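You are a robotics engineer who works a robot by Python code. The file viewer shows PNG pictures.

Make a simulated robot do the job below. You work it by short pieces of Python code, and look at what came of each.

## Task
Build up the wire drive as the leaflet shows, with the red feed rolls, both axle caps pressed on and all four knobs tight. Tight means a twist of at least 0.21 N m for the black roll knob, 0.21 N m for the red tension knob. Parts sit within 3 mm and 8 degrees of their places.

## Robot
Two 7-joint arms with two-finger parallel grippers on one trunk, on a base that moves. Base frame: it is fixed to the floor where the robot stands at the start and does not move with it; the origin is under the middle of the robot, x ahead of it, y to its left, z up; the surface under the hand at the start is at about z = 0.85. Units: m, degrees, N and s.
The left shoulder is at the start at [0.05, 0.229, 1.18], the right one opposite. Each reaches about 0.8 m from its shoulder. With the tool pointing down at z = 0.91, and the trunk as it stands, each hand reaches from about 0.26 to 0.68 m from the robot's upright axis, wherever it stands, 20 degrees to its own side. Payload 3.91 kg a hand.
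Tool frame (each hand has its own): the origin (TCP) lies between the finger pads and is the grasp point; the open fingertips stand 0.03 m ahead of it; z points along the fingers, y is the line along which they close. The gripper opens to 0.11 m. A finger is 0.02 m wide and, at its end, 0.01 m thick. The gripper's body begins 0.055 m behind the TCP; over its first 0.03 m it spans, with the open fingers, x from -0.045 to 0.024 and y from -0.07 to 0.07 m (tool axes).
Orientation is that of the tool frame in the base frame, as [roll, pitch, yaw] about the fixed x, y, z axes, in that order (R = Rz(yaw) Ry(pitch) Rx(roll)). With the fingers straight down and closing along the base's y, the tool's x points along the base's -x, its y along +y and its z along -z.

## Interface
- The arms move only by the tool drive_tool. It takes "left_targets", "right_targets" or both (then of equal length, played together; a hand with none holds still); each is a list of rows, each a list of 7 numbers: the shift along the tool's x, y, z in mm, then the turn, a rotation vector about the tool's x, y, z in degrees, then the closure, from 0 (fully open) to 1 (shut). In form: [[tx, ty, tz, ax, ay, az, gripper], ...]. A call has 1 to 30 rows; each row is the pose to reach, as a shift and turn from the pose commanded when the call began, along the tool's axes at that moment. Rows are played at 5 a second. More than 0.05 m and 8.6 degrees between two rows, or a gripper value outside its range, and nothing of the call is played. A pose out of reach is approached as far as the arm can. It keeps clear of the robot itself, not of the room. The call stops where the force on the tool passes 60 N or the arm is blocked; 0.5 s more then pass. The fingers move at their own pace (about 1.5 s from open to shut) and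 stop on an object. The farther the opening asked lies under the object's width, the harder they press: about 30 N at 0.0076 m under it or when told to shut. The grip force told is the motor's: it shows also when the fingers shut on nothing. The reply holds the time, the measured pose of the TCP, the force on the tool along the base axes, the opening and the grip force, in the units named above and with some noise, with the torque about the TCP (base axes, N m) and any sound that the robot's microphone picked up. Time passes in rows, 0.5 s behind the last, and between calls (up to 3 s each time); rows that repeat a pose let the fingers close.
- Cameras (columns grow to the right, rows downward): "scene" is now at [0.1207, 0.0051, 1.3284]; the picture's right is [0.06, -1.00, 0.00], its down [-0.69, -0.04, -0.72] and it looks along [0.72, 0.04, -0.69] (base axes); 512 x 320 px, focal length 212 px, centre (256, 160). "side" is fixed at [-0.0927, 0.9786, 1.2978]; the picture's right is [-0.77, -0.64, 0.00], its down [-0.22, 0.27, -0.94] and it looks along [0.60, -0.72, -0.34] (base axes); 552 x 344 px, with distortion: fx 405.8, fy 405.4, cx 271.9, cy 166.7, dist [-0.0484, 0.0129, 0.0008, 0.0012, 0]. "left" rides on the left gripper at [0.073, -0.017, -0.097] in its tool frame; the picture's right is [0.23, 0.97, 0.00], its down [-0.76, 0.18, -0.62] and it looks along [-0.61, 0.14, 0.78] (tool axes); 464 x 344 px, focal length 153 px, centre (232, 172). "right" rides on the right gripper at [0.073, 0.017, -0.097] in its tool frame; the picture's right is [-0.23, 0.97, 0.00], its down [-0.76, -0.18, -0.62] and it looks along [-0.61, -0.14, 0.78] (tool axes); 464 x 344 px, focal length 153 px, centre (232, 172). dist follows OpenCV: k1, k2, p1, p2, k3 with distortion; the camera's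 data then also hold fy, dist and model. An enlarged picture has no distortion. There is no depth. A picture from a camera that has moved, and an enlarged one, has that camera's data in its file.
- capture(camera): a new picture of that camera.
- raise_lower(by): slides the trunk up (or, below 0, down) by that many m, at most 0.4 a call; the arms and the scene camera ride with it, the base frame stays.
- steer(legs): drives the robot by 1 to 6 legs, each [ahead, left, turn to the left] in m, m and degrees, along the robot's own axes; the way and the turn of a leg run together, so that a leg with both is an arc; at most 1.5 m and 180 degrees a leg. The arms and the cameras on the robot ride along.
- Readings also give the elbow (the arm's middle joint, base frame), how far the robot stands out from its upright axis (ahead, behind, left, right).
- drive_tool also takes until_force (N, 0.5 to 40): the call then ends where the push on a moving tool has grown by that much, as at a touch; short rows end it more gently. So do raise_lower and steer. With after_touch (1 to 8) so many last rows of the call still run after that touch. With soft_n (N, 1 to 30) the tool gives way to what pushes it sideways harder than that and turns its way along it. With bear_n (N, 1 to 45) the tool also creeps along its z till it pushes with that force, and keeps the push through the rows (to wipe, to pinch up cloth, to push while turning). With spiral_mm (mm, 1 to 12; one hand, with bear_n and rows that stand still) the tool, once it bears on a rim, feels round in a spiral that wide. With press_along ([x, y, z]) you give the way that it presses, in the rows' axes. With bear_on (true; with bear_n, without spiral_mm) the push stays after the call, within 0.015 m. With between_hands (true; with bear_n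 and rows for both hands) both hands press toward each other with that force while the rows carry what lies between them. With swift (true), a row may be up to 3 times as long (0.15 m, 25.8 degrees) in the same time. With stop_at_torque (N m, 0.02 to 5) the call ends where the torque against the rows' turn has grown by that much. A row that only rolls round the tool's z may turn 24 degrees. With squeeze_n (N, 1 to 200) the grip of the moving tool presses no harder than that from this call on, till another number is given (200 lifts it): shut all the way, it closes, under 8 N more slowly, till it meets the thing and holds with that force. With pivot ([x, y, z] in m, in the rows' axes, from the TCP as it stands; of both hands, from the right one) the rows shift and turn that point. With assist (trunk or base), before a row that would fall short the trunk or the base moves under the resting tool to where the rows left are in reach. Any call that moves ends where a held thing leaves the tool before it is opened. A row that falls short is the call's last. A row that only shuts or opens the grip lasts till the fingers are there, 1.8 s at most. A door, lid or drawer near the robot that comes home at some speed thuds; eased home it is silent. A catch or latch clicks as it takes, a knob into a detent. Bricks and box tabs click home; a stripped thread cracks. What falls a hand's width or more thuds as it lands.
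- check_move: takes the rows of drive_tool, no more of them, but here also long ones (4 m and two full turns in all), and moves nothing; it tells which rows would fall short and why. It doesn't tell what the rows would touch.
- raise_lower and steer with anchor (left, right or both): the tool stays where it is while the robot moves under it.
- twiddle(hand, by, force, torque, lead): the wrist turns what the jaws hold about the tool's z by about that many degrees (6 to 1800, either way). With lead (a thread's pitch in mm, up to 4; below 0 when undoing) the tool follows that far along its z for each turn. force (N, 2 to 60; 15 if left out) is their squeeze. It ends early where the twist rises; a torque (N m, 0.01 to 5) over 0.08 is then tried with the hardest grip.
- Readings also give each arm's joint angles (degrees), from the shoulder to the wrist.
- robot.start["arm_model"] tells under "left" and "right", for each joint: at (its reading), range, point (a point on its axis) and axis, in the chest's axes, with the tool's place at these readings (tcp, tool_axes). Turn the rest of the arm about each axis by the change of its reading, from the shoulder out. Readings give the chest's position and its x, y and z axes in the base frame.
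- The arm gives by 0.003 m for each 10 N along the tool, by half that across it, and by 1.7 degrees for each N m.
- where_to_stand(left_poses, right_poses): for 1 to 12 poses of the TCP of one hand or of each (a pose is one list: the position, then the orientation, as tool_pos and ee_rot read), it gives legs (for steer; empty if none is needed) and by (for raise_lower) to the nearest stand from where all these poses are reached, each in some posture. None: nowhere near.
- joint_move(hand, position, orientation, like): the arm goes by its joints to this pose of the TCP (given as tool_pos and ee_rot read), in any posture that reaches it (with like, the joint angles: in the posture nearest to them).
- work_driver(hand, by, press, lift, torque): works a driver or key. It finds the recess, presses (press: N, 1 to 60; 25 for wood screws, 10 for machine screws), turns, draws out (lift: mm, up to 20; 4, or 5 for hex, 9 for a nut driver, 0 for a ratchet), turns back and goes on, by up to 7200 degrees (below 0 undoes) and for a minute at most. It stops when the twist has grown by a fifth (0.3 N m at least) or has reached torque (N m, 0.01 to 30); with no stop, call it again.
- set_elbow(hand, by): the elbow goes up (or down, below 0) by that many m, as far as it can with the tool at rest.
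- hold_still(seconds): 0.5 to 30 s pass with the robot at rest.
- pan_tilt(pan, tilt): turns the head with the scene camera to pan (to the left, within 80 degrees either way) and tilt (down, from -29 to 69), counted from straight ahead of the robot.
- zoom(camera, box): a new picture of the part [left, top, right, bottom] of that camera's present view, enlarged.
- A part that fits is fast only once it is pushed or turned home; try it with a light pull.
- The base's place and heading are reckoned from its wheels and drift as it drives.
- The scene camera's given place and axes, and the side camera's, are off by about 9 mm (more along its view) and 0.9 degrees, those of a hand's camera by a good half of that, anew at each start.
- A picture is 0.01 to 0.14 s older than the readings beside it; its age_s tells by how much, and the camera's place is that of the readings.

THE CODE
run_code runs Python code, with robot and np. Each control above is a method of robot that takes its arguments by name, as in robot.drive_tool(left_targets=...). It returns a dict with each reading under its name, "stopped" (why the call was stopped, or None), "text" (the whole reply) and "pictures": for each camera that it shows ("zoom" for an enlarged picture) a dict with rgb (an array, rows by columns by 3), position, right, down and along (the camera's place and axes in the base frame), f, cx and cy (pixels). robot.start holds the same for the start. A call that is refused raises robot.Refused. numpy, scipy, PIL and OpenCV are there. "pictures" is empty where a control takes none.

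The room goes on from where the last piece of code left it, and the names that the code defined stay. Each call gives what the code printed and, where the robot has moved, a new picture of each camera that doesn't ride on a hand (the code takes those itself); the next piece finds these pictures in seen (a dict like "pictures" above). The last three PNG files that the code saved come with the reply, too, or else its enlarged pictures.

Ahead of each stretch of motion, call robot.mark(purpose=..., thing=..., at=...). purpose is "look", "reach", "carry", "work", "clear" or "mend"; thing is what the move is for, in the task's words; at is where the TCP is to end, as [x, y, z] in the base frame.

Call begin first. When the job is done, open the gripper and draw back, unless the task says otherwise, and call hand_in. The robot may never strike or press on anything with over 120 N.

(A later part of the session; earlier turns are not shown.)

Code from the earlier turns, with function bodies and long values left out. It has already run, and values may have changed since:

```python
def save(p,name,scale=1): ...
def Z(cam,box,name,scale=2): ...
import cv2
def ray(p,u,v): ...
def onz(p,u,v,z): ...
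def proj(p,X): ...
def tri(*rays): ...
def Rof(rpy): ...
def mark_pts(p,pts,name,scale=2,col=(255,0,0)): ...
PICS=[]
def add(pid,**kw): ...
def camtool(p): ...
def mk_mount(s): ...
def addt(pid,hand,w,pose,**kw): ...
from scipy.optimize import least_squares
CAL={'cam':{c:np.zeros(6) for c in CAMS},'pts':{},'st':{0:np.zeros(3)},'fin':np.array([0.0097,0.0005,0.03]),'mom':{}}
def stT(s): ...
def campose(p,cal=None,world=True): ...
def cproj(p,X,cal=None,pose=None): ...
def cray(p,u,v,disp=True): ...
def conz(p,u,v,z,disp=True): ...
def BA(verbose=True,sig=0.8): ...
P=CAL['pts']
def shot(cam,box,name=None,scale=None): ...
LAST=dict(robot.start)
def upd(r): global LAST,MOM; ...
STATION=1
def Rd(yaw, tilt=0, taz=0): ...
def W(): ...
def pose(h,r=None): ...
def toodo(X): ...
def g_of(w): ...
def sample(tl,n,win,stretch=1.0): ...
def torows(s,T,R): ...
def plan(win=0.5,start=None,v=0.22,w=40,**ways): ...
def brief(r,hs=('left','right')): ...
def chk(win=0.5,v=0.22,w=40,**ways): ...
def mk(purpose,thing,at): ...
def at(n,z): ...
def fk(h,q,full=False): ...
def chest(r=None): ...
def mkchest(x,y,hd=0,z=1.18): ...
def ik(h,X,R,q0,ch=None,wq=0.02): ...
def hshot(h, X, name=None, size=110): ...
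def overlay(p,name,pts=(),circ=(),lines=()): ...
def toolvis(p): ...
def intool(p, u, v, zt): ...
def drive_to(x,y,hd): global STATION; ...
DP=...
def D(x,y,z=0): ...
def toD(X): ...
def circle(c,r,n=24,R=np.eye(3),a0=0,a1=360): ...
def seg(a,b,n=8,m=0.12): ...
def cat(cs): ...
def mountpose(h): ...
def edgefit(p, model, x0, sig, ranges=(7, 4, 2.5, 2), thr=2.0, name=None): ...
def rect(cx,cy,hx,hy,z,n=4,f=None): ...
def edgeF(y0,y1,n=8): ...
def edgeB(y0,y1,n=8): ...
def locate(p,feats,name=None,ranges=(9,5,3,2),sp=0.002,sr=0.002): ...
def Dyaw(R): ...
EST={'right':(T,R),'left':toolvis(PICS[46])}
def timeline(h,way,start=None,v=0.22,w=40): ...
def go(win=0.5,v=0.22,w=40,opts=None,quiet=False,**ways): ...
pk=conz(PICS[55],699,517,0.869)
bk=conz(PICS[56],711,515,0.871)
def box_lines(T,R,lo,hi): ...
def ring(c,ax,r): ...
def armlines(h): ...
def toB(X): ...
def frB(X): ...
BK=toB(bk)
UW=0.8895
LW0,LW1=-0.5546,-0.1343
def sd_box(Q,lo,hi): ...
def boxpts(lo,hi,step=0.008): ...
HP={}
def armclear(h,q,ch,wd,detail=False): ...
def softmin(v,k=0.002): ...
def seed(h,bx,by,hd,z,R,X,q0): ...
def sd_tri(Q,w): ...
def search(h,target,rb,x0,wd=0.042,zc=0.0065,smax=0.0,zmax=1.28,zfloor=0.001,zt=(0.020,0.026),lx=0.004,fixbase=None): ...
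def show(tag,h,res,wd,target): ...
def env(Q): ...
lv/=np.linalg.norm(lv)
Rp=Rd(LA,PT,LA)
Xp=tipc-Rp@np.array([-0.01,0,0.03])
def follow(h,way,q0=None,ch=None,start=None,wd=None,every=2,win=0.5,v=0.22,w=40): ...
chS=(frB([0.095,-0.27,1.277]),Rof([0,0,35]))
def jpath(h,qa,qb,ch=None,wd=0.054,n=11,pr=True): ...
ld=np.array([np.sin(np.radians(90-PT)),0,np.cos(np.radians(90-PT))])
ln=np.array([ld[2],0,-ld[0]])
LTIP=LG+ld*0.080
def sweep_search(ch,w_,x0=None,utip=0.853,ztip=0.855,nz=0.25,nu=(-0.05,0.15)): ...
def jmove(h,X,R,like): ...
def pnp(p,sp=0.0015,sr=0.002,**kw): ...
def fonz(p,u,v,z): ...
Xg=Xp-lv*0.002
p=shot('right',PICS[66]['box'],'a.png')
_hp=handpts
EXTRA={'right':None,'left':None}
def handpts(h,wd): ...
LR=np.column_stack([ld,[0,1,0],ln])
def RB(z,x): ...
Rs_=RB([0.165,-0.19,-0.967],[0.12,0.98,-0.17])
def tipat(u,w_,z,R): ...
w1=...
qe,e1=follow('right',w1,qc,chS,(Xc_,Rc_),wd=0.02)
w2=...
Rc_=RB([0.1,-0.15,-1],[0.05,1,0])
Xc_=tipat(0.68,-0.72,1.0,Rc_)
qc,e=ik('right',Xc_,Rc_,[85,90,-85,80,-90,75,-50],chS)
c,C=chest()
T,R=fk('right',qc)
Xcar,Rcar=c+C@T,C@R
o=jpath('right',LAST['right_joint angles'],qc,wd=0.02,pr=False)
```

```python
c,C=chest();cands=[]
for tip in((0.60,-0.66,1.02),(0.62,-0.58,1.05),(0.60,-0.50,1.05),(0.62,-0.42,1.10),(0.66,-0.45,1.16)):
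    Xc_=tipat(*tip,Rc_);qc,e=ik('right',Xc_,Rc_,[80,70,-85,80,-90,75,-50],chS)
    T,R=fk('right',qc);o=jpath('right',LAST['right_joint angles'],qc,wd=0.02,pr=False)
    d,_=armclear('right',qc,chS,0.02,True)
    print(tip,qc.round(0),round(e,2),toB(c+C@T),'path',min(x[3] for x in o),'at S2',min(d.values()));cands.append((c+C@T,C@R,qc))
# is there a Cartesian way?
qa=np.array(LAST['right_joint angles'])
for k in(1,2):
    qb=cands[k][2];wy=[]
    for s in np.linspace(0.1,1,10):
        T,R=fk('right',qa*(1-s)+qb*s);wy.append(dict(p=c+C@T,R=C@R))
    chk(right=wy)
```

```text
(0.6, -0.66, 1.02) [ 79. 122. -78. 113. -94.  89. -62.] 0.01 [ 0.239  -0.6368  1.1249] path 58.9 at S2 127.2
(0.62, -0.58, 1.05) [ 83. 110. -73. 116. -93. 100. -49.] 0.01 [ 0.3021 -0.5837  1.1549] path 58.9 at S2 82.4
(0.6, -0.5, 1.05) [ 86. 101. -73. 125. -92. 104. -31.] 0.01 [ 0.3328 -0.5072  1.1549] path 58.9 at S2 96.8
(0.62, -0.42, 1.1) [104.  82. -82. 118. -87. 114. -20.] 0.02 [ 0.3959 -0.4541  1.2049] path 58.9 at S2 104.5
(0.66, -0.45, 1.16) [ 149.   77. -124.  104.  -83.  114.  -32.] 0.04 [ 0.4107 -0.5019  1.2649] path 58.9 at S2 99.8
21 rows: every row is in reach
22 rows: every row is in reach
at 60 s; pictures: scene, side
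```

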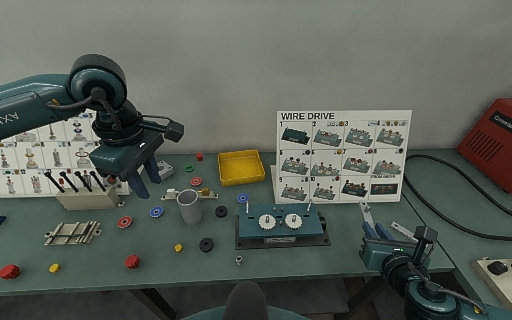

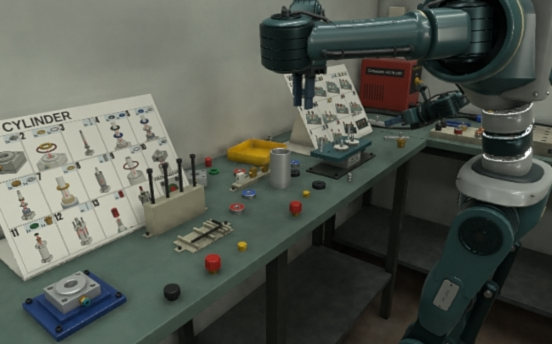

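```python
done=False
for k in(1,2):
    try:
        mk('carry','lever, as a rake for the pinion',cands[k][0]); r=jmove('right',*cands[k]); done=True; print('cand',k); break
    except robot.Refused as e: print(k,e)
if done and r['stopped'] is None:
    s2=frB([0.092,-0.265,0])
    mk('carry','lever, as a rake for the pinion',frB([0.62,-0.58,1.15]))
    r=drive_to(s2[0],s2[1],35)
    for h in EST: EST[h]=pose(h)
    print(toB(chest()[0]),toB(EST['right'][0]))
    p=hshot('right',frB([0.6,-0.56,0.86]),size=300);overlay(p,'a.png',[P[n] for n in DP+['l2s','l2p','bush','spring1']]+[frB([0.607,-0.5559,0.855]),frB([0.7545,-0.5542,1.1155])])
    p=hshot('left',D(0,0,0),size=220);overlay(p,'b.png',[P[n] for n in DP])
    p=hshot('scene',frB([0.52,-0.25,0.9]),size=220);overlay(p,'c.png',[P[n] for n in DP+['l2s','l2p','bush','spring1']])
```

```text
1 it found no way there; nothing moved
2 it found no way there; nothing moved
at 60 s; pictures: scene, side
```

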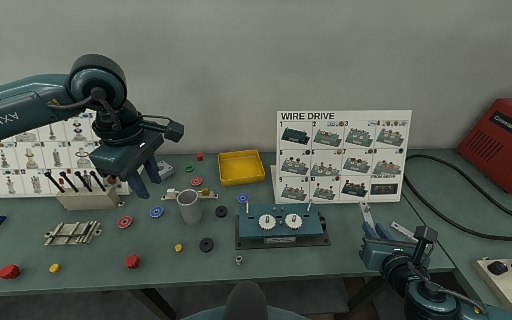

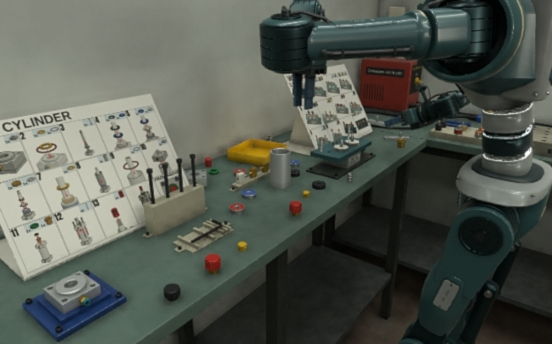

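```python
def jway(h,qa,qb,n=10,ch=None):
    c,C=ch or chest();wy=[]
    for s in np.linspace(1/n,1,n):
        T,R=fk(h,np.array(qa)*(1-s)+np.array(qb)*s);wy.append(dict(p=c+C@T,R=C@R))
    return wy
def probe(h,way,w=40):
    # how far may the wrist roll at the path's end? (moves nothing)
    rows,S=plan(0.5,None,0.22,w,**{h:way});rw=rows[h+'_targets'];T0,R0=EST[h];X,R,g=S[h][-1]
    if len(rw)>22: rw=[rw[i] for i in np.linspace(0,len(rw)-1,22).round().astype(int)]
    for sg in(1,-1):
        ex=torows([(X,R@Rof([0,0,sg*a]),g) for a in range(30,241,30)],T0,R0)
        print(sg,len(rw),robot.check_move(**{h+'_targets':rw+ex})['text'][:150])
for k in(1,2):
    probe('right',jway('right',qa,cands[k][2]))
```

```text
1 21 every row is in reach
-1 21 every row is in reach
1 22 right hand would fall short: row 30 (row 30: joint 2, 7 at its end (1 is at the shoulder); short by 0.002 m and 21.0 degrees; another posture of the a
-1 22 right hand would fall short: row 26, 27, 28 (row 26: joint 4 at its end (1 is at the shoulder); short by 0.002 m and 172.0 degrees; another posture of
at 60 s; pictures: scene, side
```

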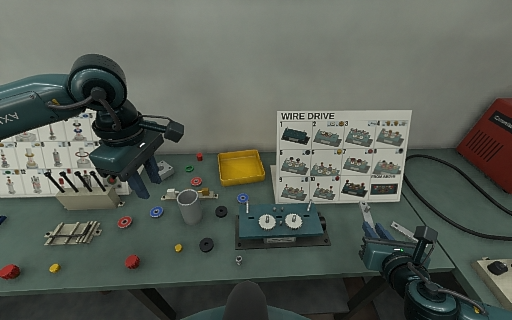

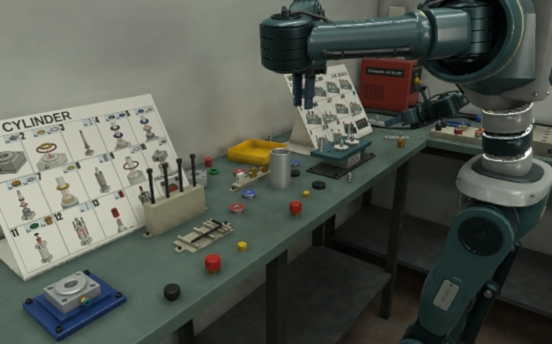

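```python
mk('carry','lever, as a rake for the pinion',cands[1][0])
r=go(right=jway('right',qa,cands[1][2]))
p=shot('right',PICS[66]['box'],'a.png',scale=1.5)
```

```text
right reading - command [ 0.2 -3.6 -1.9] 
t 65.0 stopped: None
  right [ 325.3 -574.8 1153. ] [173.6   7.5  52.5] F [0.6, 0.5, -0.8] M [-0.04, 0.01, 0.02] w 0.0193 gf 29.8 q [32.1, 125.7, -45.6, 115.6, -75.9, 70.5, -51.9] elb [0.0354, -0.515, 1.4275]
  * right joints allow a turn about the tool's z of : [240.0, -120.0]
a.png = pic 69 right f 473.5
at 65 s; pictures: scene, side, a.png
```

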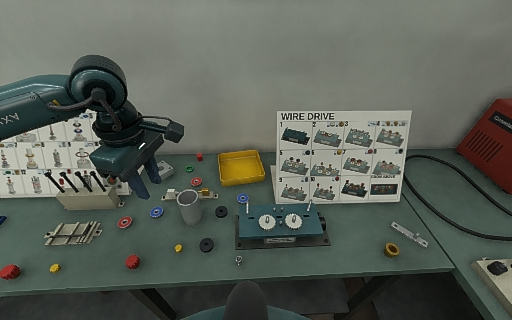

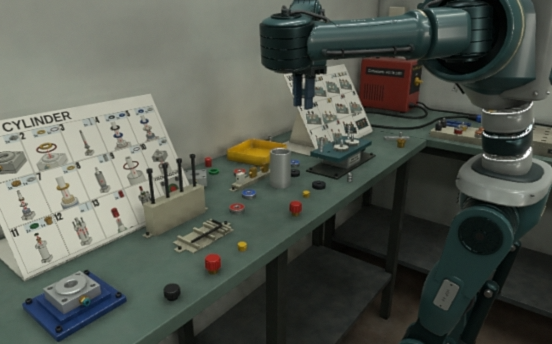

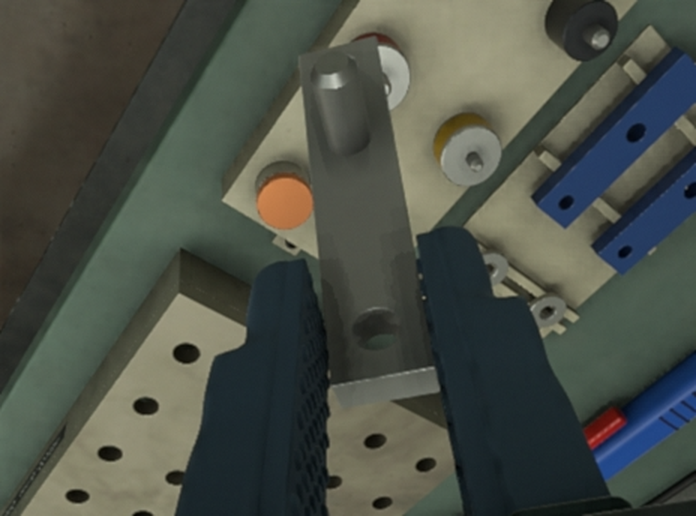

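```python
s2=frB([0.092,-0.265,0])
mk('carry','lever, as a rake for the pinion',frB([0.62,-0.58,1.15]))
r=drive_to(s2[0],s2[1],35)
for h in EST: EST[h]=pose(h)
print(toB(chest()[0]),toB(EST['right'][0]))
P['lfBR']=frB([0.607,-0.5559,0.855]);P['lfTR']=frB([0.7545,-0.5542,1.1155]);P['lfTL']=frB([0.7593,-0.1356,1.1156])
p=hshot('right',frB([0.56,-0.53,0.86]),size=260);overlay(p,'a.png',[P[n] for n in DP+['l2s','l2p','bush','spring1','lfBR','lfTR']])
p=hshot('left',D(0,0,0),size=200);overlay(p,'b.png',[P[n] for n in DP])
p=hshot('scene',frB([0.52,-0.25,0.9]),size=220);overlay(p,'c.png',[P[n] for n in DP+['l2s','l2p','bush','spring1']])
```

```text
t 71.4 stopped: stopped in leg 1: the robot was blocked (the scanner: something stands in the base's way); the commanded pose is now the measured one
  left [ 401.6  172.7 1119.1] [-179.8    0.   -75.4] F [1.0, 0.8, 0.5] M [0.03, 0.0, -0.02] w 0.0303 gf 0.0 q [83.2, 52.6, -75.9, 116.3, -89.9, 99.4, -40.8] elb [0.1454, 0.3215, 1.2594]
  right [ 637.  -558.  1153.3] [173.7   7.7  82.3] F [-0.7, 0.1, -1.2] M [0.03, -0.01, -0.03] w 0.0193 gf 29.7 q [31.7, 125.5, -45.2, 115.5, -75.9, 70.9, -51.8] elb [0.3553, -0.652, 1.4275]
  * stops so far : 1
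  * stopped in leg 1 : the robot was blocked (the scanner: something stands in the base's way); the commanded pose is now the measured one
[0.1426, -0.2069, 1.2786] [0.1433, -0.2064, 28.6] [0.465, 0.295, 0.528, 0.589]
[ 0.1366 -0.2099  1.2786] [ 0.6142 -0.5831  1.1533]
a.png = pic 70 right
b.png = pic 71 left
c.png = pic 72 scene
at 71 s; pictures: scene, side, a.png, b.png, c.png
```

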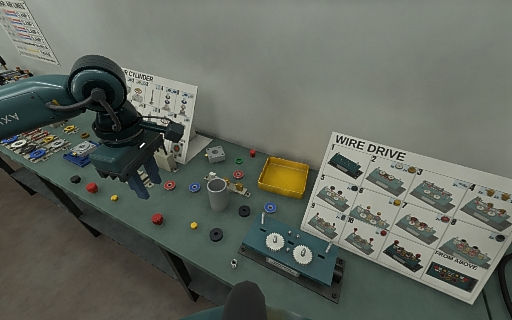

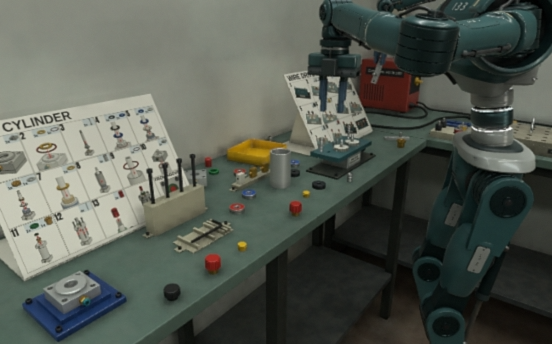

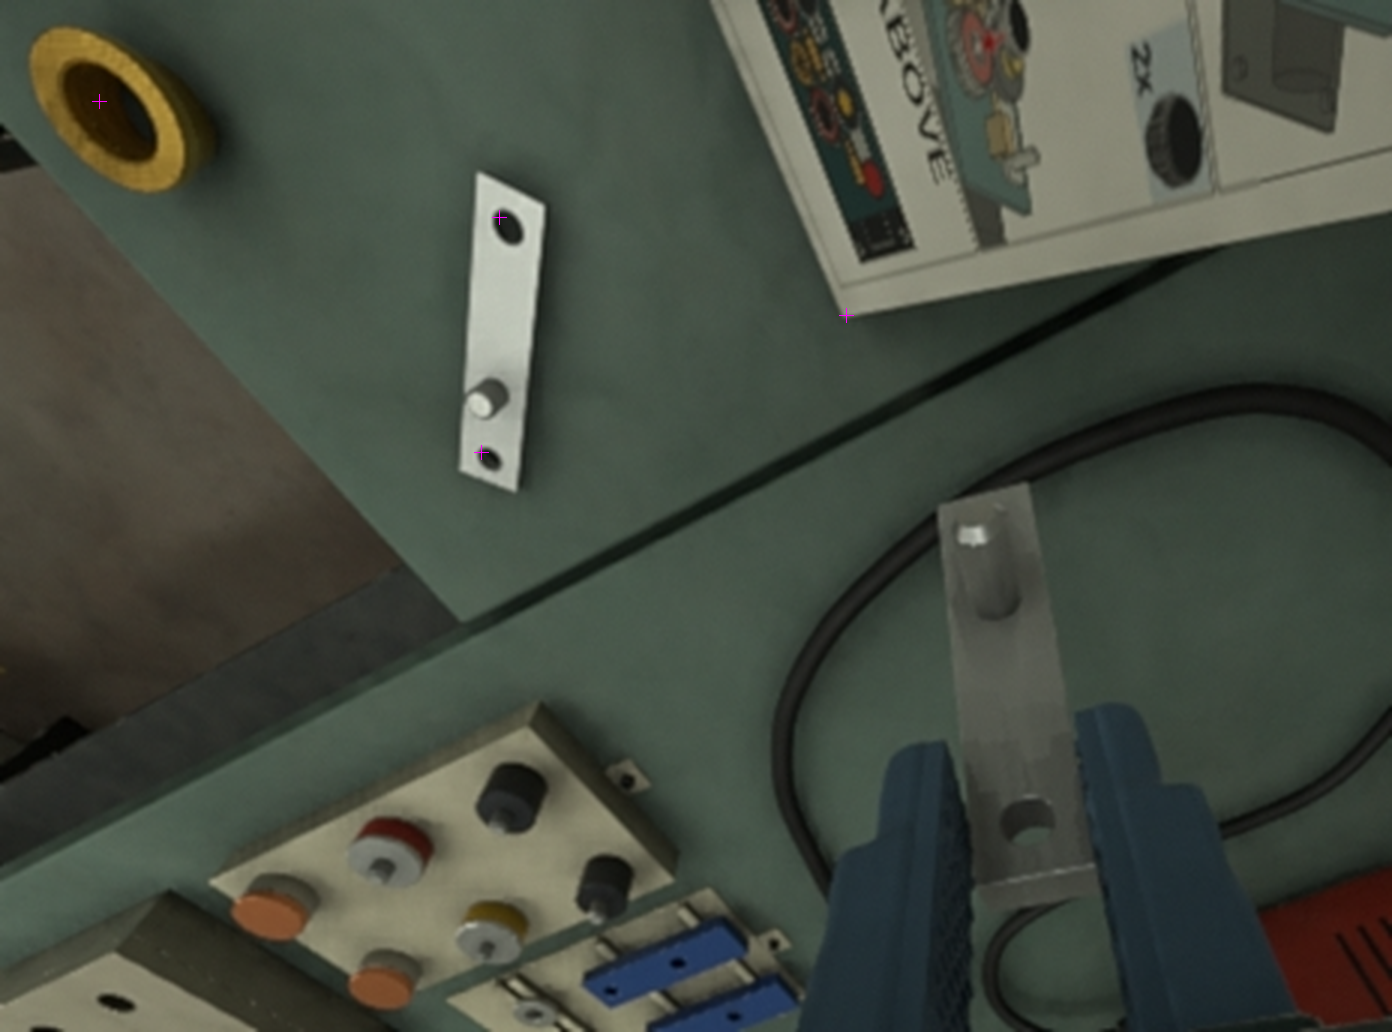

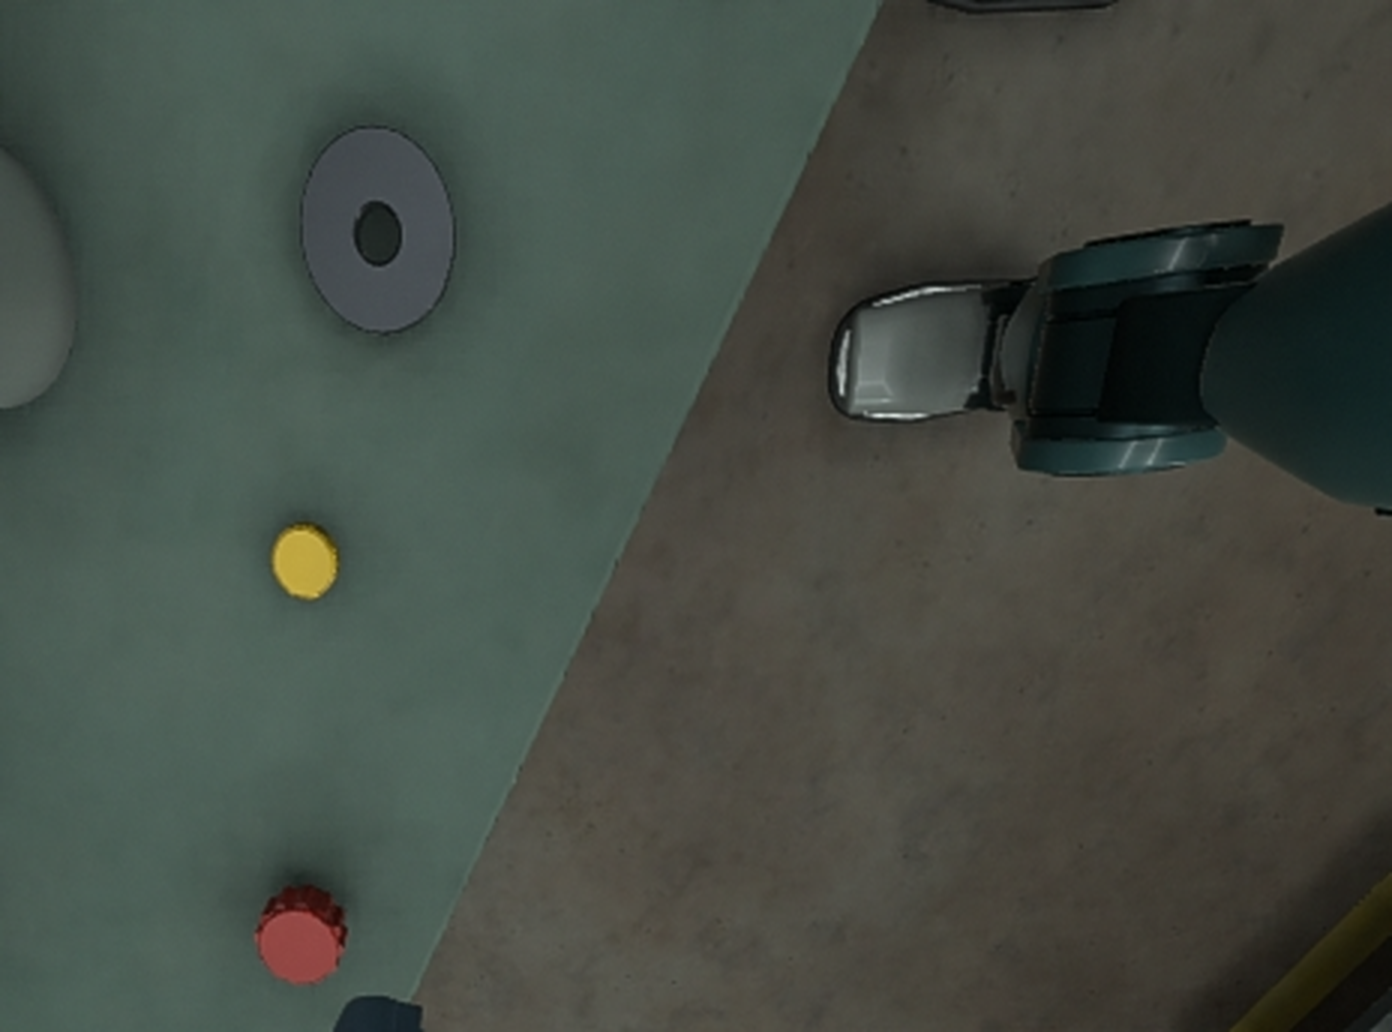

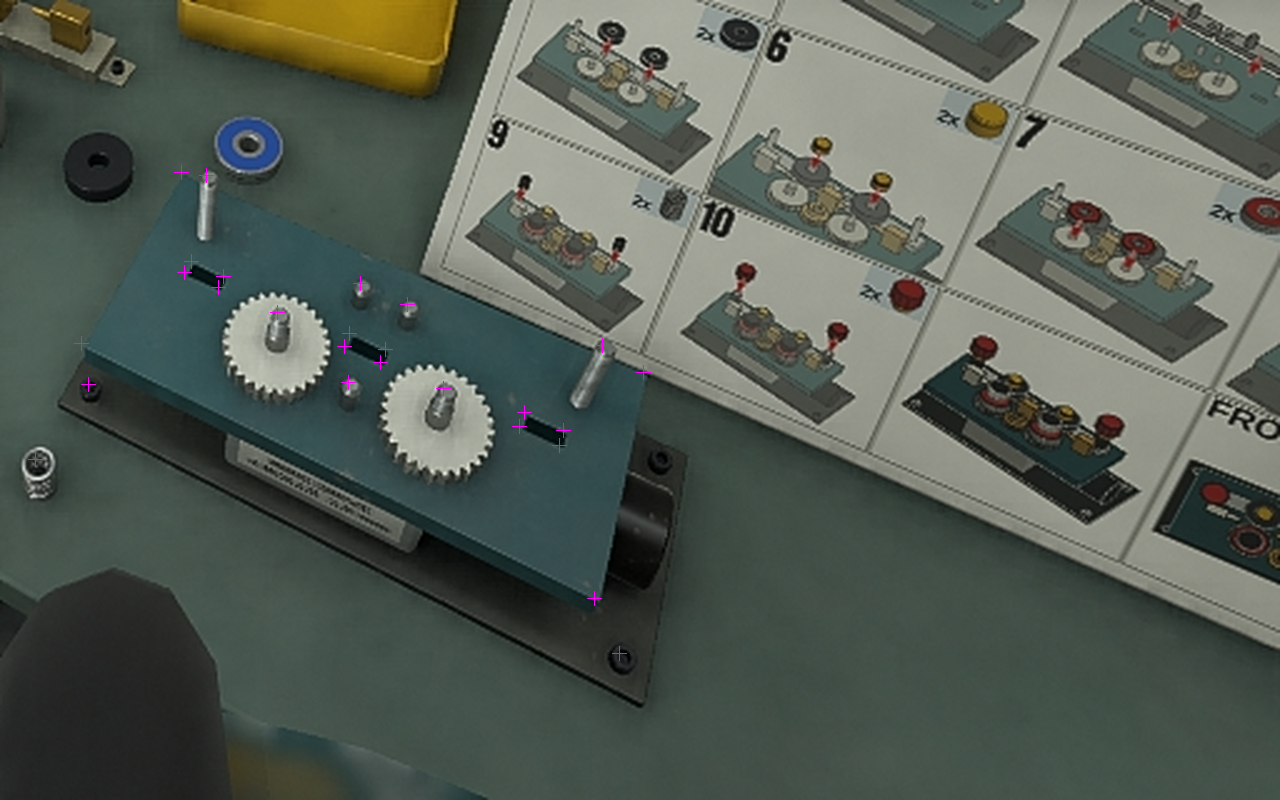

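```python
def relocate(obs):
    # obs: {pic id: {name:(u,v)}} ; solves the present station's drift against the fixed points
    ids=list(obs);s0=CAL['st'][STATION].copy()
    def f(x):
        CAL['st'][STATION]=x[:3];r=[]
        for j,i in enumerate(ids):
            p=PICS[i];R,t=campose(p);m=x[3+6*j:9+6*j]
            r.append((cproj(p,np.array([P[k] for k in obs[i]]),pose=(cv2.Rodrigues(m[3:].copy())[0]@R,t+m[:3]))-np.array(list(obs[i].values()))/p['scale']).ravel()/0.8)
            r+=[m[:3]/0.001,m[3:]/0.0015]
        return np.concatenate(r)
    s=least_squares(f,np.r_[s0,np.zeros(6*len(ids))],x_scale=0.001);CAL['st'][STATION]=s.x[:3].copy()
    print('station',s.x[:3]*[1000,1000,57.3],'rms',np.sqrt(np.mean(s.fun**2)).round(2),'per pic',[(s.x[3+6*j:6+6*j]*1000).round(1) for j in range(len(ids))])
    for h in EST: EST[h]=pose(h)
relocate({70:dict(l2s=(508,227),l2p=(489,458),l2a=(482,405),bush=(108,110),l2c1=(477,171),l2c2=(547,206),l2c3=(459,470),l2c4=(518,492)),71:dict(pr1=(378,233),cap2=(304,564),rk2=(299,946)),
 72:dict(studL=(208,177),studR=(605,346),pFL=(84,348),pFR=(597,601),pBR=(645,376),pBL=(184,177),boltFL=(90,388),boltFR=(622,657),spring1=(38,464),blue2=(248,145),pr2=(98,160),gbR=(117,66),shL=(280,317),shR=(446,391),pin=(350,386))})
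ch=chest();cb=toB(ch[0]);hd=np.degrees(np.arctan2(ch[1][1,0],ch[1][0,0]));print(cb,hd)
print('leaflet BR',toB(conz(PICS[70],844,317,0.854)),'BL',toB(conz(PICS[72],421,272,0.854)))
for w_ in(-0.362,-0.48): sweep_search(ch,w_)
for w_ in(-0.362,-0.48): sweep_search(ch,w_,x0=np.array([-55,135,30,60,-75,60,-50])/10)
sv=EXTRA['right'];EXTRA['right']=None;HP.clear()
for z in(127.8,120,112):
    fb=[cb[0]*100,cb[1]*100,hd/10,z]
    x0=seed('right',cb[0],cb[1],hd,z/100,Rd(40,52,40),frB(BK),[60,70,-85,60,-15,30,-90]);show(f'knob','right',search('right',BK,.25,x0,wd=0.044,zc=0.013,fixbase=fb,lx=0.007),0.044,BK)
    tg=[0.845,-0.495];show(f'pinion','right',search('right',tg,.25,x0,wd=0.036,zc=0.015,zfloor=0.0105,fixbase=fb,lx=0.008),0.036,tg)
EXTRA['right']=sv;HP.clear()
```

```text
station [1.5474 4.5745 0.0386] rms 0.52 per pic [array([-0.5,  1. , -1.1]), array([ 0. , -0.8,  0.1]), array([ 0.5, -0.2,  0.5])]
[ 0.1361 -0.2078  1.2786] 28.718058116760375
leaflet BR [ 0.605  -0.5547  0.854 ] BL [ 0.6097 -0.134   0.854 ]
-0.362 -7.9 [  80.   50. -100.   63. -103.   71.  -45.] z [ 0.17  -0.178 -0.969] x [ 0.024  0.984 -0.176] n [-0.05  0.97  0.25] [9.3, 45.9, 27.8, 9.3, 97.3, 115.9, 218.0, 274.0]
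-0.48 -8.3 [  83.   62. -107.   64.  -98.   64.  -56.] z [ 0.173 -0.184 -0.968] x [ 0.025  0.983 -0.182] n [-0.05  0.97  0.24] [9.8, 48.6, 27.5, 9.8, 26.4, 68.7, 274.3, 316.4]
-0.362 617.9 [ -62.  143.    5.   92. -110.   22.   11.] z [ 0.463 -0.07  -0.884] x [ 0.102  0.994 -0.025] n [-0.1   0.93  0.35] [33.8, 134.1, -2.0, -13.4, 53.6, 80.7, 175.1, 217.0]
-0.48 24.4 [-62. 136.  -0.  83. -87.  21. -21.] z [ 0.387 -0.179 -0.904] x [ 0.123  0.982 -0.142] n [-0.05  0.97  0.25] [27.5, 109.3, -1.7, -23.8, -1.7, 16.2, 243.0, 267.4]
knob -20.2 [ 13.6 -20.8   2.9 127.8] [  26.   74.  -66.   62.   14.   11. -109.] z [ 0.73  0.32 -0.61] x [0.56 0.24 0.79] l [ 0.  0. 28.] [20.9, 142.3, 37.1, 22.8, 37.2, 93.0, 291.8, 202.7]
pinion -12.9 [ 13.6 -20.8   2.9 127.8] [ 46.  68. -84.  48.  -9.  38. -99.] z [ 0.5   0.57 -0.66] x [0.43 0.49 0.76] l [-11.   0.  30.] [13.5, 100.9, 50.5, 26.8, 18.4, 86.7, 296.3, 230.2]
knob -20.0 [ 13.6 -20.8   2.9 120. ] [ 40.  85. -77.  75.   3.   8. -92.] z [ 0.73  0.33 -0.6 ] x [0.55 0.24 0.8 ] l [-0.  0. 28.] [20.7, 143.4, 37.4, 23.0, 37.7, 94.6, 290.9, 184.6]
pinion -13.8 [ 13.6 -20.8   2.9 120. ] [ 47.  78. -79.  61.  -7.  36. -98.] z [ 0.54  0.62 -0.56] x [0.37 0.43 0.83] l [-11.   0.  29.] [14.5, 109.7, 51.7, 41.5, 19.8, 96.0, 296.9, 184.8]
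knob -19.9 [ 13.6 -20.8   2.9 112. ] [  81.   94. -108.   84.  -39.   10.  -52.] z [ 0.76  0.34 -0.55] x [0.5  0.22 0.84] l [-0.  0. 28.] [20.6, 148.6, 38.0, 20.6, 38.3, 97.7, 289.1, 136.2]
pinion -15.2 [ 13.6 -20.8   2.9 112. ] [  30.   83.  -56.   64.    1.   45. -105.] z [ 0.57  0.73 -0.37] x [0.23 0.29 0.93] l [-11.   0.  28.] [15.8, 115.4, 63.2, 65.6, 25.1, 116.7, 295.1, 116.2]
at 71 s; pictures: none, as the robot has not moved
```

```python
mk('reach','brass pinion behind the leaflet',tipat(0.85,-0.60,0.885,Rs_))
r=upd(robot.set_elbow(hand='right',by=-0.16));brief(r,('right',))
Rs_=RB([0.17,-0.18,-0.968],[0.06,0.98,-0.175])
w1=[dict(p=tipat(0.69,-0.68,0.99,Rs_),R=RB([0.14,-0.17,-1],[0.06,1,0])),dict(p=tipat(0.775,-0.70,0.93,Rs_),R=Rs_,v=0.15),dict(p=tipat(0.835,-0.67,0.895,Rs_),v=0.1),dict(p=tipat(0.843,-0.625,0.887,Rs_),v=0.07)]
qe,e1=follow('right',w1,wd=0.02);chk(right=w1);
```

```text
t 73.5 stopped: None
  right [ 635.9 -556.8 1153.4] [173.7   7.7  82.2] F [0.3, -0.3, -0.7] M [-0.02, -0.03, -0.02] w 0.0193 gf 29.5 q [91.9, 109.1, -78.3, 115.3, -94.9, 103.0, -49.5] elb [0.3684, -0.6882, 1.2758]
  * stops so far : 1
2 [ 628. -608. 1138.] [ 91. 110. -81. 111. -97.  98. -56.] err 0.0 elb [ 338. -697. 1274.] boardH 66.0 zmin 1.0324
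4 [ 667. -672. 1099.] [ 85. 109. -84.  96. -99.  85. -71.] err 0.0 elb [ 346. -695. 1282.] boardH 92.2 zmin 0.9933
6 [ 713. -694. 1064.] [ 82. 101. -88.  83. -99.  77. -76.] err 0.0 elb [ 386. -684. 1279.] boardH 55.0 zmin 0.9583
8 [ 759. -700. 1033.] [ 81.  92. -93.  70. -97.  71. -81.] err 0.0 elb [ 430. -665. 1270.] boardH 25.5 zmin 0.9272
10 [ 791. -686. 1013.] [ 80.  84. -95.  61. -95.  68. -82.] err 0.0 elb [ 466. -643. 1262.] boardH 28.4 zmin 0.9077
12 [ 816. -667.  998.] [ 80.  78. -96.  54. -93.  66. -82.] err 0.0 elb [ 492. -621. 1255.] wallH 27.2 zmin 0.8927
14 [ 822. -641.  993.] [ 80.  76. -97.  56. -95.  66. -78.] err 0.0 elb [ 499. -614. 1254.] wallH 21.4 zmin 0.8874
16 [ 824. -629.  991.] [ 80.  75. -98.  57. -95.  66. -76.] err 0.0 elb [ 502. -611. 1253.] wallH 19.2 zmin 0.8852
17 [ 824. -629.  991.] [ 80.  75. -98.  57. -95.  66. -76.] err 0.0 elb [ 502. -611. 1253.] wallH 19.2 zmin 0.8852
17 rows: every row is in reach
at 74 s; pictures: scene, side
```

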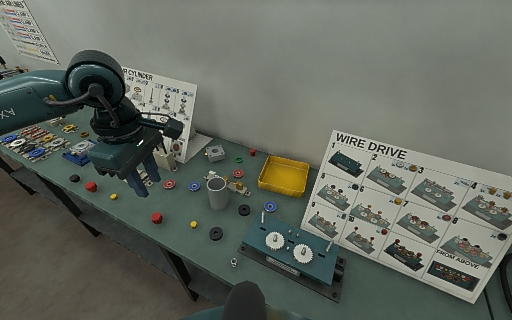

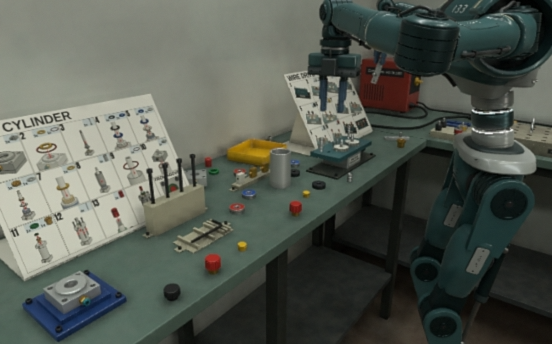

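```python
r=go(right=w1)
print(armclear('right',LAST['right_joint angles'],chest(),0.02,True),toB(chest()[0]))
P['pk']=pk;P['bk2']=bk
p=shot('right',[60,0,400,252]);
overlay(p,'a.png',[pk,bk,EST['right'][0]+EST['right'][1]@(LTIP+ln*0.01)],lines=[frB([[UW,-0.45,.851],[UW,-0.8,.851]]),frB([[.79,-.4756,.854],[.727,-.4756,1.055]]),frB([[.802,-.45,.854],[.802,LW0,.854],[.61,LW0,.854]]),frB([[.61,LW0,.853],[.762,LW0,1.113]])])
p=hshot('scene',EST['right'][0]+[0,0,0.1],size=200);overlay(p,'b.png',[P['lfTR'],P['lfBR']],lines=armlines('right'))
p=hshot('side',EST['right'][0]+[0,0,0.1],size=130);overlay(p,'c.png',[P['lfTR'],P['lfBR']],lines=armlines('right'))
```

```text
right reading - command [ 0.4 -1.5 -1.9] 
t 77.2 stopped: None
  right [ 849.  -596.9  988.8] [169.6   9.8  88.8] F [0.9, 0.0, -1.2] M [0.02, 0.0, 0.01] w 0.0193 gf 30.1 q [79.1, 74.8, -97.0, 56.1, -95.0, 65.8, -76.2] elb [0.5284, -0.5958, 1.2553]
  * right joints allow a turn about the tool's z of : [240.0, -90.0]
  * stops so far : 1
({'wallH': 17.8, 'wallA': 61.2, 'boardH': 32.3, 'boardA': 37.8, 'strutH': 103.6, 'strutA': 137.2, 'restH': 264.9, 'restA': 280.6}, 0.8833579708399639) [ 0.1385 -0.2089  1.2749]
a.png = pic 73 right
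b.png = pic 74 scene
c.png = pic 75 side
at 77 s; pictures: scene, side, a.png, b.png, c.png
```

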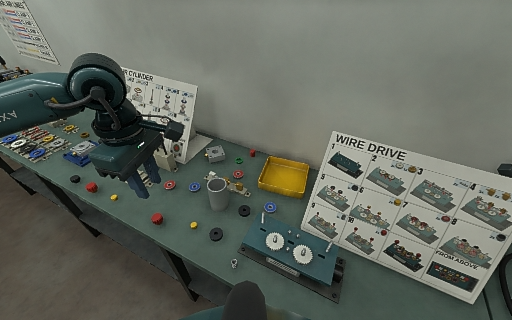

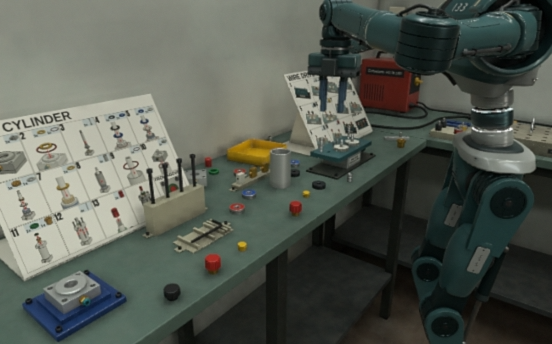

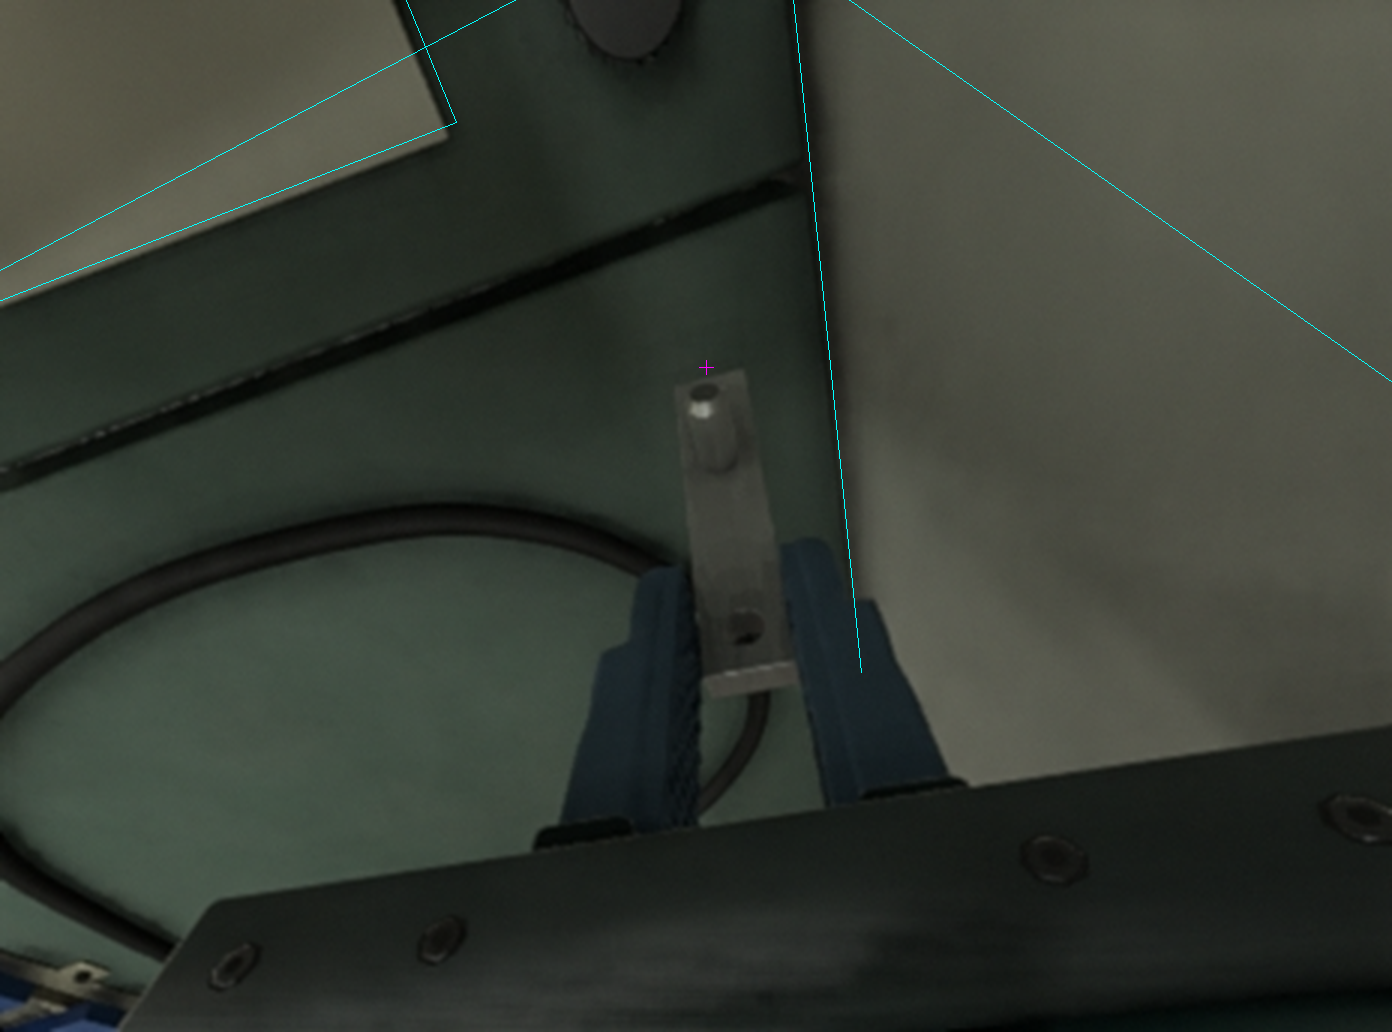

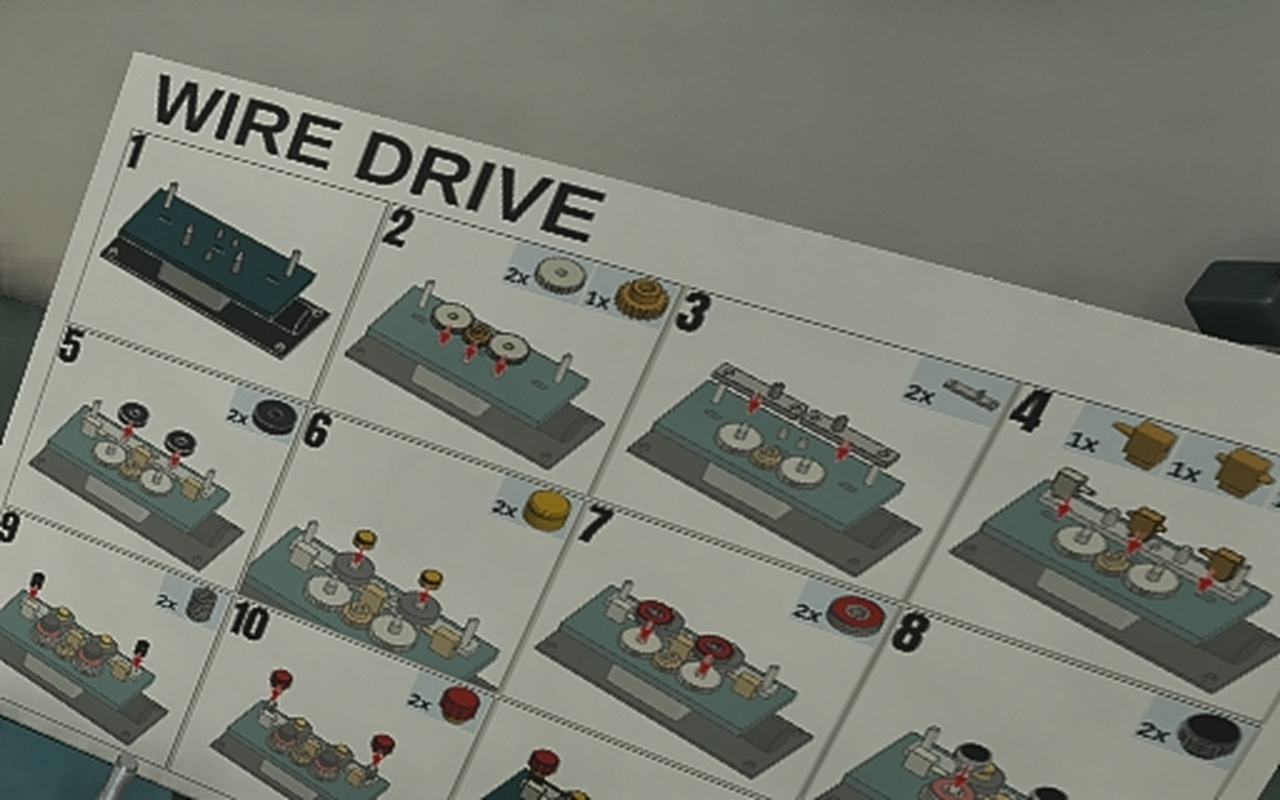

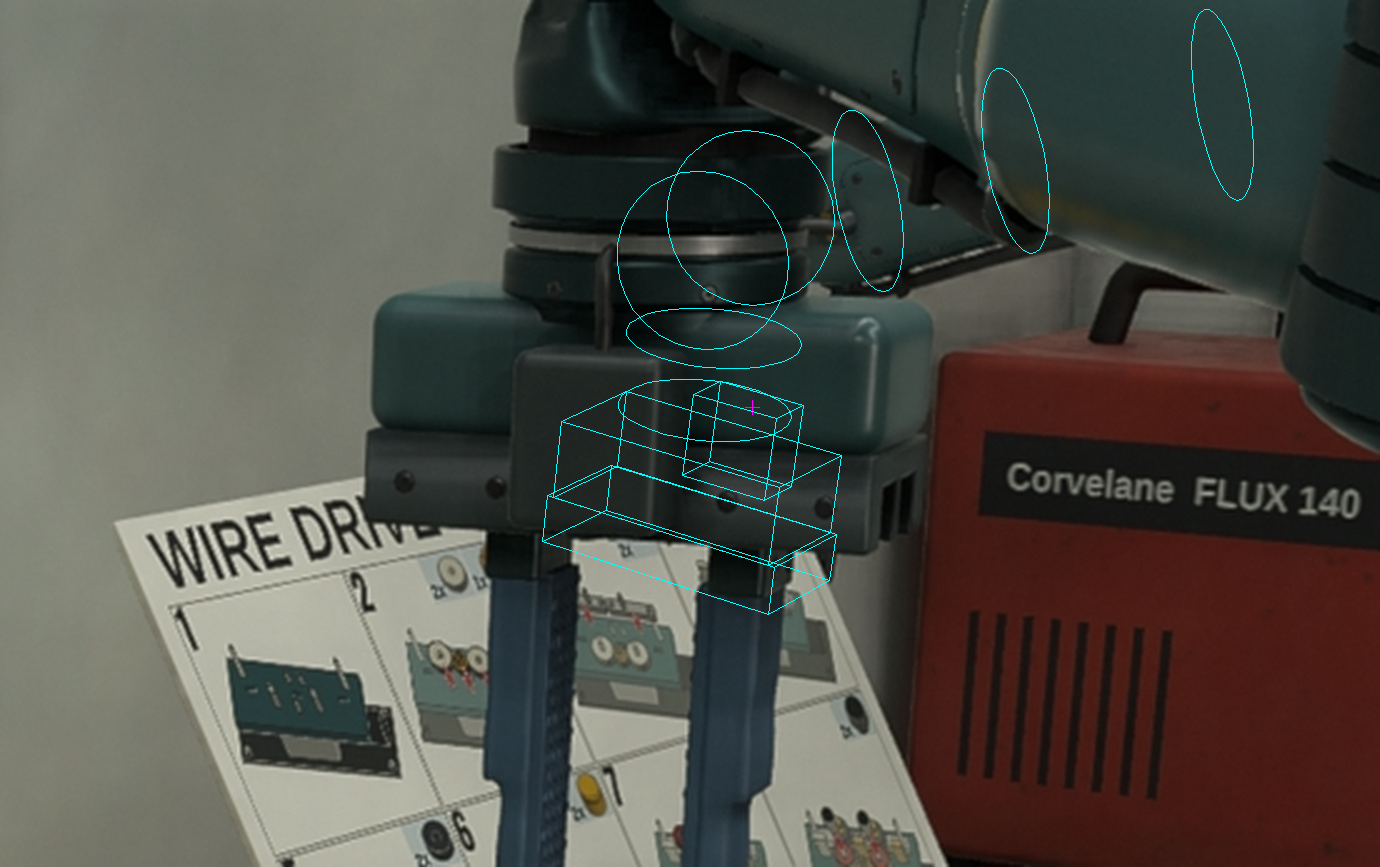

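```python
p=PICS[68];Lpts=np.array([[0,-.01,.01],[0,.01,.01],[-.098,-.01,.01],[-.098,.01,.01],[-.0875,0,.01],[-.0355,0,.028]]);uv=np.array([(599,112),(752,73),(665,774),(866,735),(753,658),(666,131)])/3
def lf(x): return LTIP+x[:3]+Lpts@(cv2.Rodrigues(x[3:].copy())[0]@LR).T
s=least_squares(lambda x:np.r_[(cproj(p,lf(x),pose=mountpose('right'))-uv).ravel(),x[:3]/0.005,x[3:]/0.02],np.zeros(6),x_scale=0.001);print(s.x[:3]*1000,np.degrees(s.x[3:]),s.fun[:12].round(1))
LTIP=LTIP+s.x[:3];LR=cv2.Rodrigues(s.x[3:].copy())[0]@LR;ld,ln=LR[:,0],LR[:,2]
EXTRA['right']=LTIP+np.vstack([boxpts((-.098,-.01,0),(0,.01,.01)),boxpts((-.04,-.005,.01),(-.03,.005,.028))])@LR.T; HP.clear()
print('wall',toB(conz(PICS[73],789,5,.851)),toB(conz(PICS[73],838,520,.851)),'plate corner',toB(conz(PICS[73],447,136,.854)),'seam',toB(conz(PICS[73],700,205,.851)))
print(toB(toolvis(PICS[73])[0]),toB(EST['right'][0]),toB(pose('right')[0]))
EST['right']=((toolvis(PICS[73])[0]+EST['right'][0]+pose('right')[0])/3,toolvis(PICS[73])[1])
w2=[dict(p=tipat(0.849,-0.59,0.888,Rs_),R=Rs_,v=0.06),dict(p=tipat(0.850,-0.356,0.888,Rs_),v=0.06)]
follow('right',w2,wd=0.02,every=5)
mk('reach','brass pinion behind the leaflet',w2[-1]['p'])
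r=go(win=0.4,opts=dict(until_force=4),right=w2)
print(armclear('right',LAST['right_joint angles'],chest(),0.02,True),toB(chest()[0]))
p=hshot('right',pk,size=200)
overlay(p,'a.png',[pk,bk,EST['right'][0]+EST['right'][1]@(LTIP+ln*0.01)],lines=[frB([[UW,-0.3,.851],[UW,-0.8,.851]]),frB([[.79,-.4756,.854],[.727,-.4756,1.055]]),frB([[.802,-.3,.854],[.802,LW0,.854],[.61,LW0,.854]])])
p=hshot('scene',EST['right'][0]+[0,0,0.17],size=130);overlay(p,'b.png',lines=armlines('right'))
```

```text
[-1.0548  0.5423  2.0455] [-0.191  -2.2053  0.0417] [-0.9 -1.   0.5 -1.3 -2.8 -0.6  3.  -0.8 -0.4  0.2  0.4  3.2]
wall [ 0.8881 -0.5567  0.851 ] [ 0.886  -0.7039  0.851 ] plate corner [ 0.7984 -0.5562  0.854 ] seam [ 0.8567 -0.5877  0.851 ]
[ 0.8237 -0.6311  0.9899] [ 0.8241 -0.6288  0.9907] [ 0.8244 -0.6303  0.9888]
5 [ 829. -586.  993.] [ 80.  73. -97.  61. -98.  68. -69.] err 0.0 elb [ 511. -604. 1254.] boardH 12.5 zmin 0.8861
10 [ 830. -526.  993.] [  82.   69.  -98.   67. -101.   71.  -59.] err 0.0 elb [ 524. -590. 1255.] boardH 9.4 zmin 0.8862
15 [ 830. -466.  993.] [  83.   64.  -99.   70. -102.   73.  -51.] err 0.0 elb [ 541. -567. 1254.] boardH 9.7 zmin 0.8862
20 [ 830. -406.  993.] [  84.   58. -100.   70. -103.   74.  -45.] err 0.0 elb [ 559. -537. 1254.] boardH 9.9 zmin 0.8862
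25 [ 830. -358.  993.] [  85.   52. -101.   69. -102.   75.  -41.] err 0.0 elb [ 573. -508. 1254.] boardH 10.1 zmin 0.8862
26 [ 830. -358.  993.] [  85.   52. -101.   69. -102.   75.  -41.] err 0.0 elb [ 573. -508. 1254.] boardH 10.1 zmin 0.8862
right reading - command [-0.2 -0.4 -0.9] 
t 88.6 stopped: None
  right [ 843.8 -325.3  992.5] [169.6   9.9  88.7] F [0.3, -0.9, -0.4] M [-0.02, -0.02, 0.02] w 0.0193 gf 29.2 q [82.3, 51.9, -96.6, 67.9, -104.3, 76.7, -41.3] elb [0.5903, -0.4901, 1.2465]
  * right joints allow a turn about the tool's z of : [210.0, -130.0]
  * stops so far : 1
({'wallH': 13.0, 'wallA': 50.0, 'boardH': 9.8, 'boardA': 22.5, 'strutH': 106.6, 'strutA': 136.0, 'restH': 227.0, 'restA': 291.6}, 0.886754106278701) [ 0.1369 -0.2092  1.2782]
a.png = pic 76 right
b.png = pic 77 scene
at 89 s; pictures: scene, side, a.png, b.png
```

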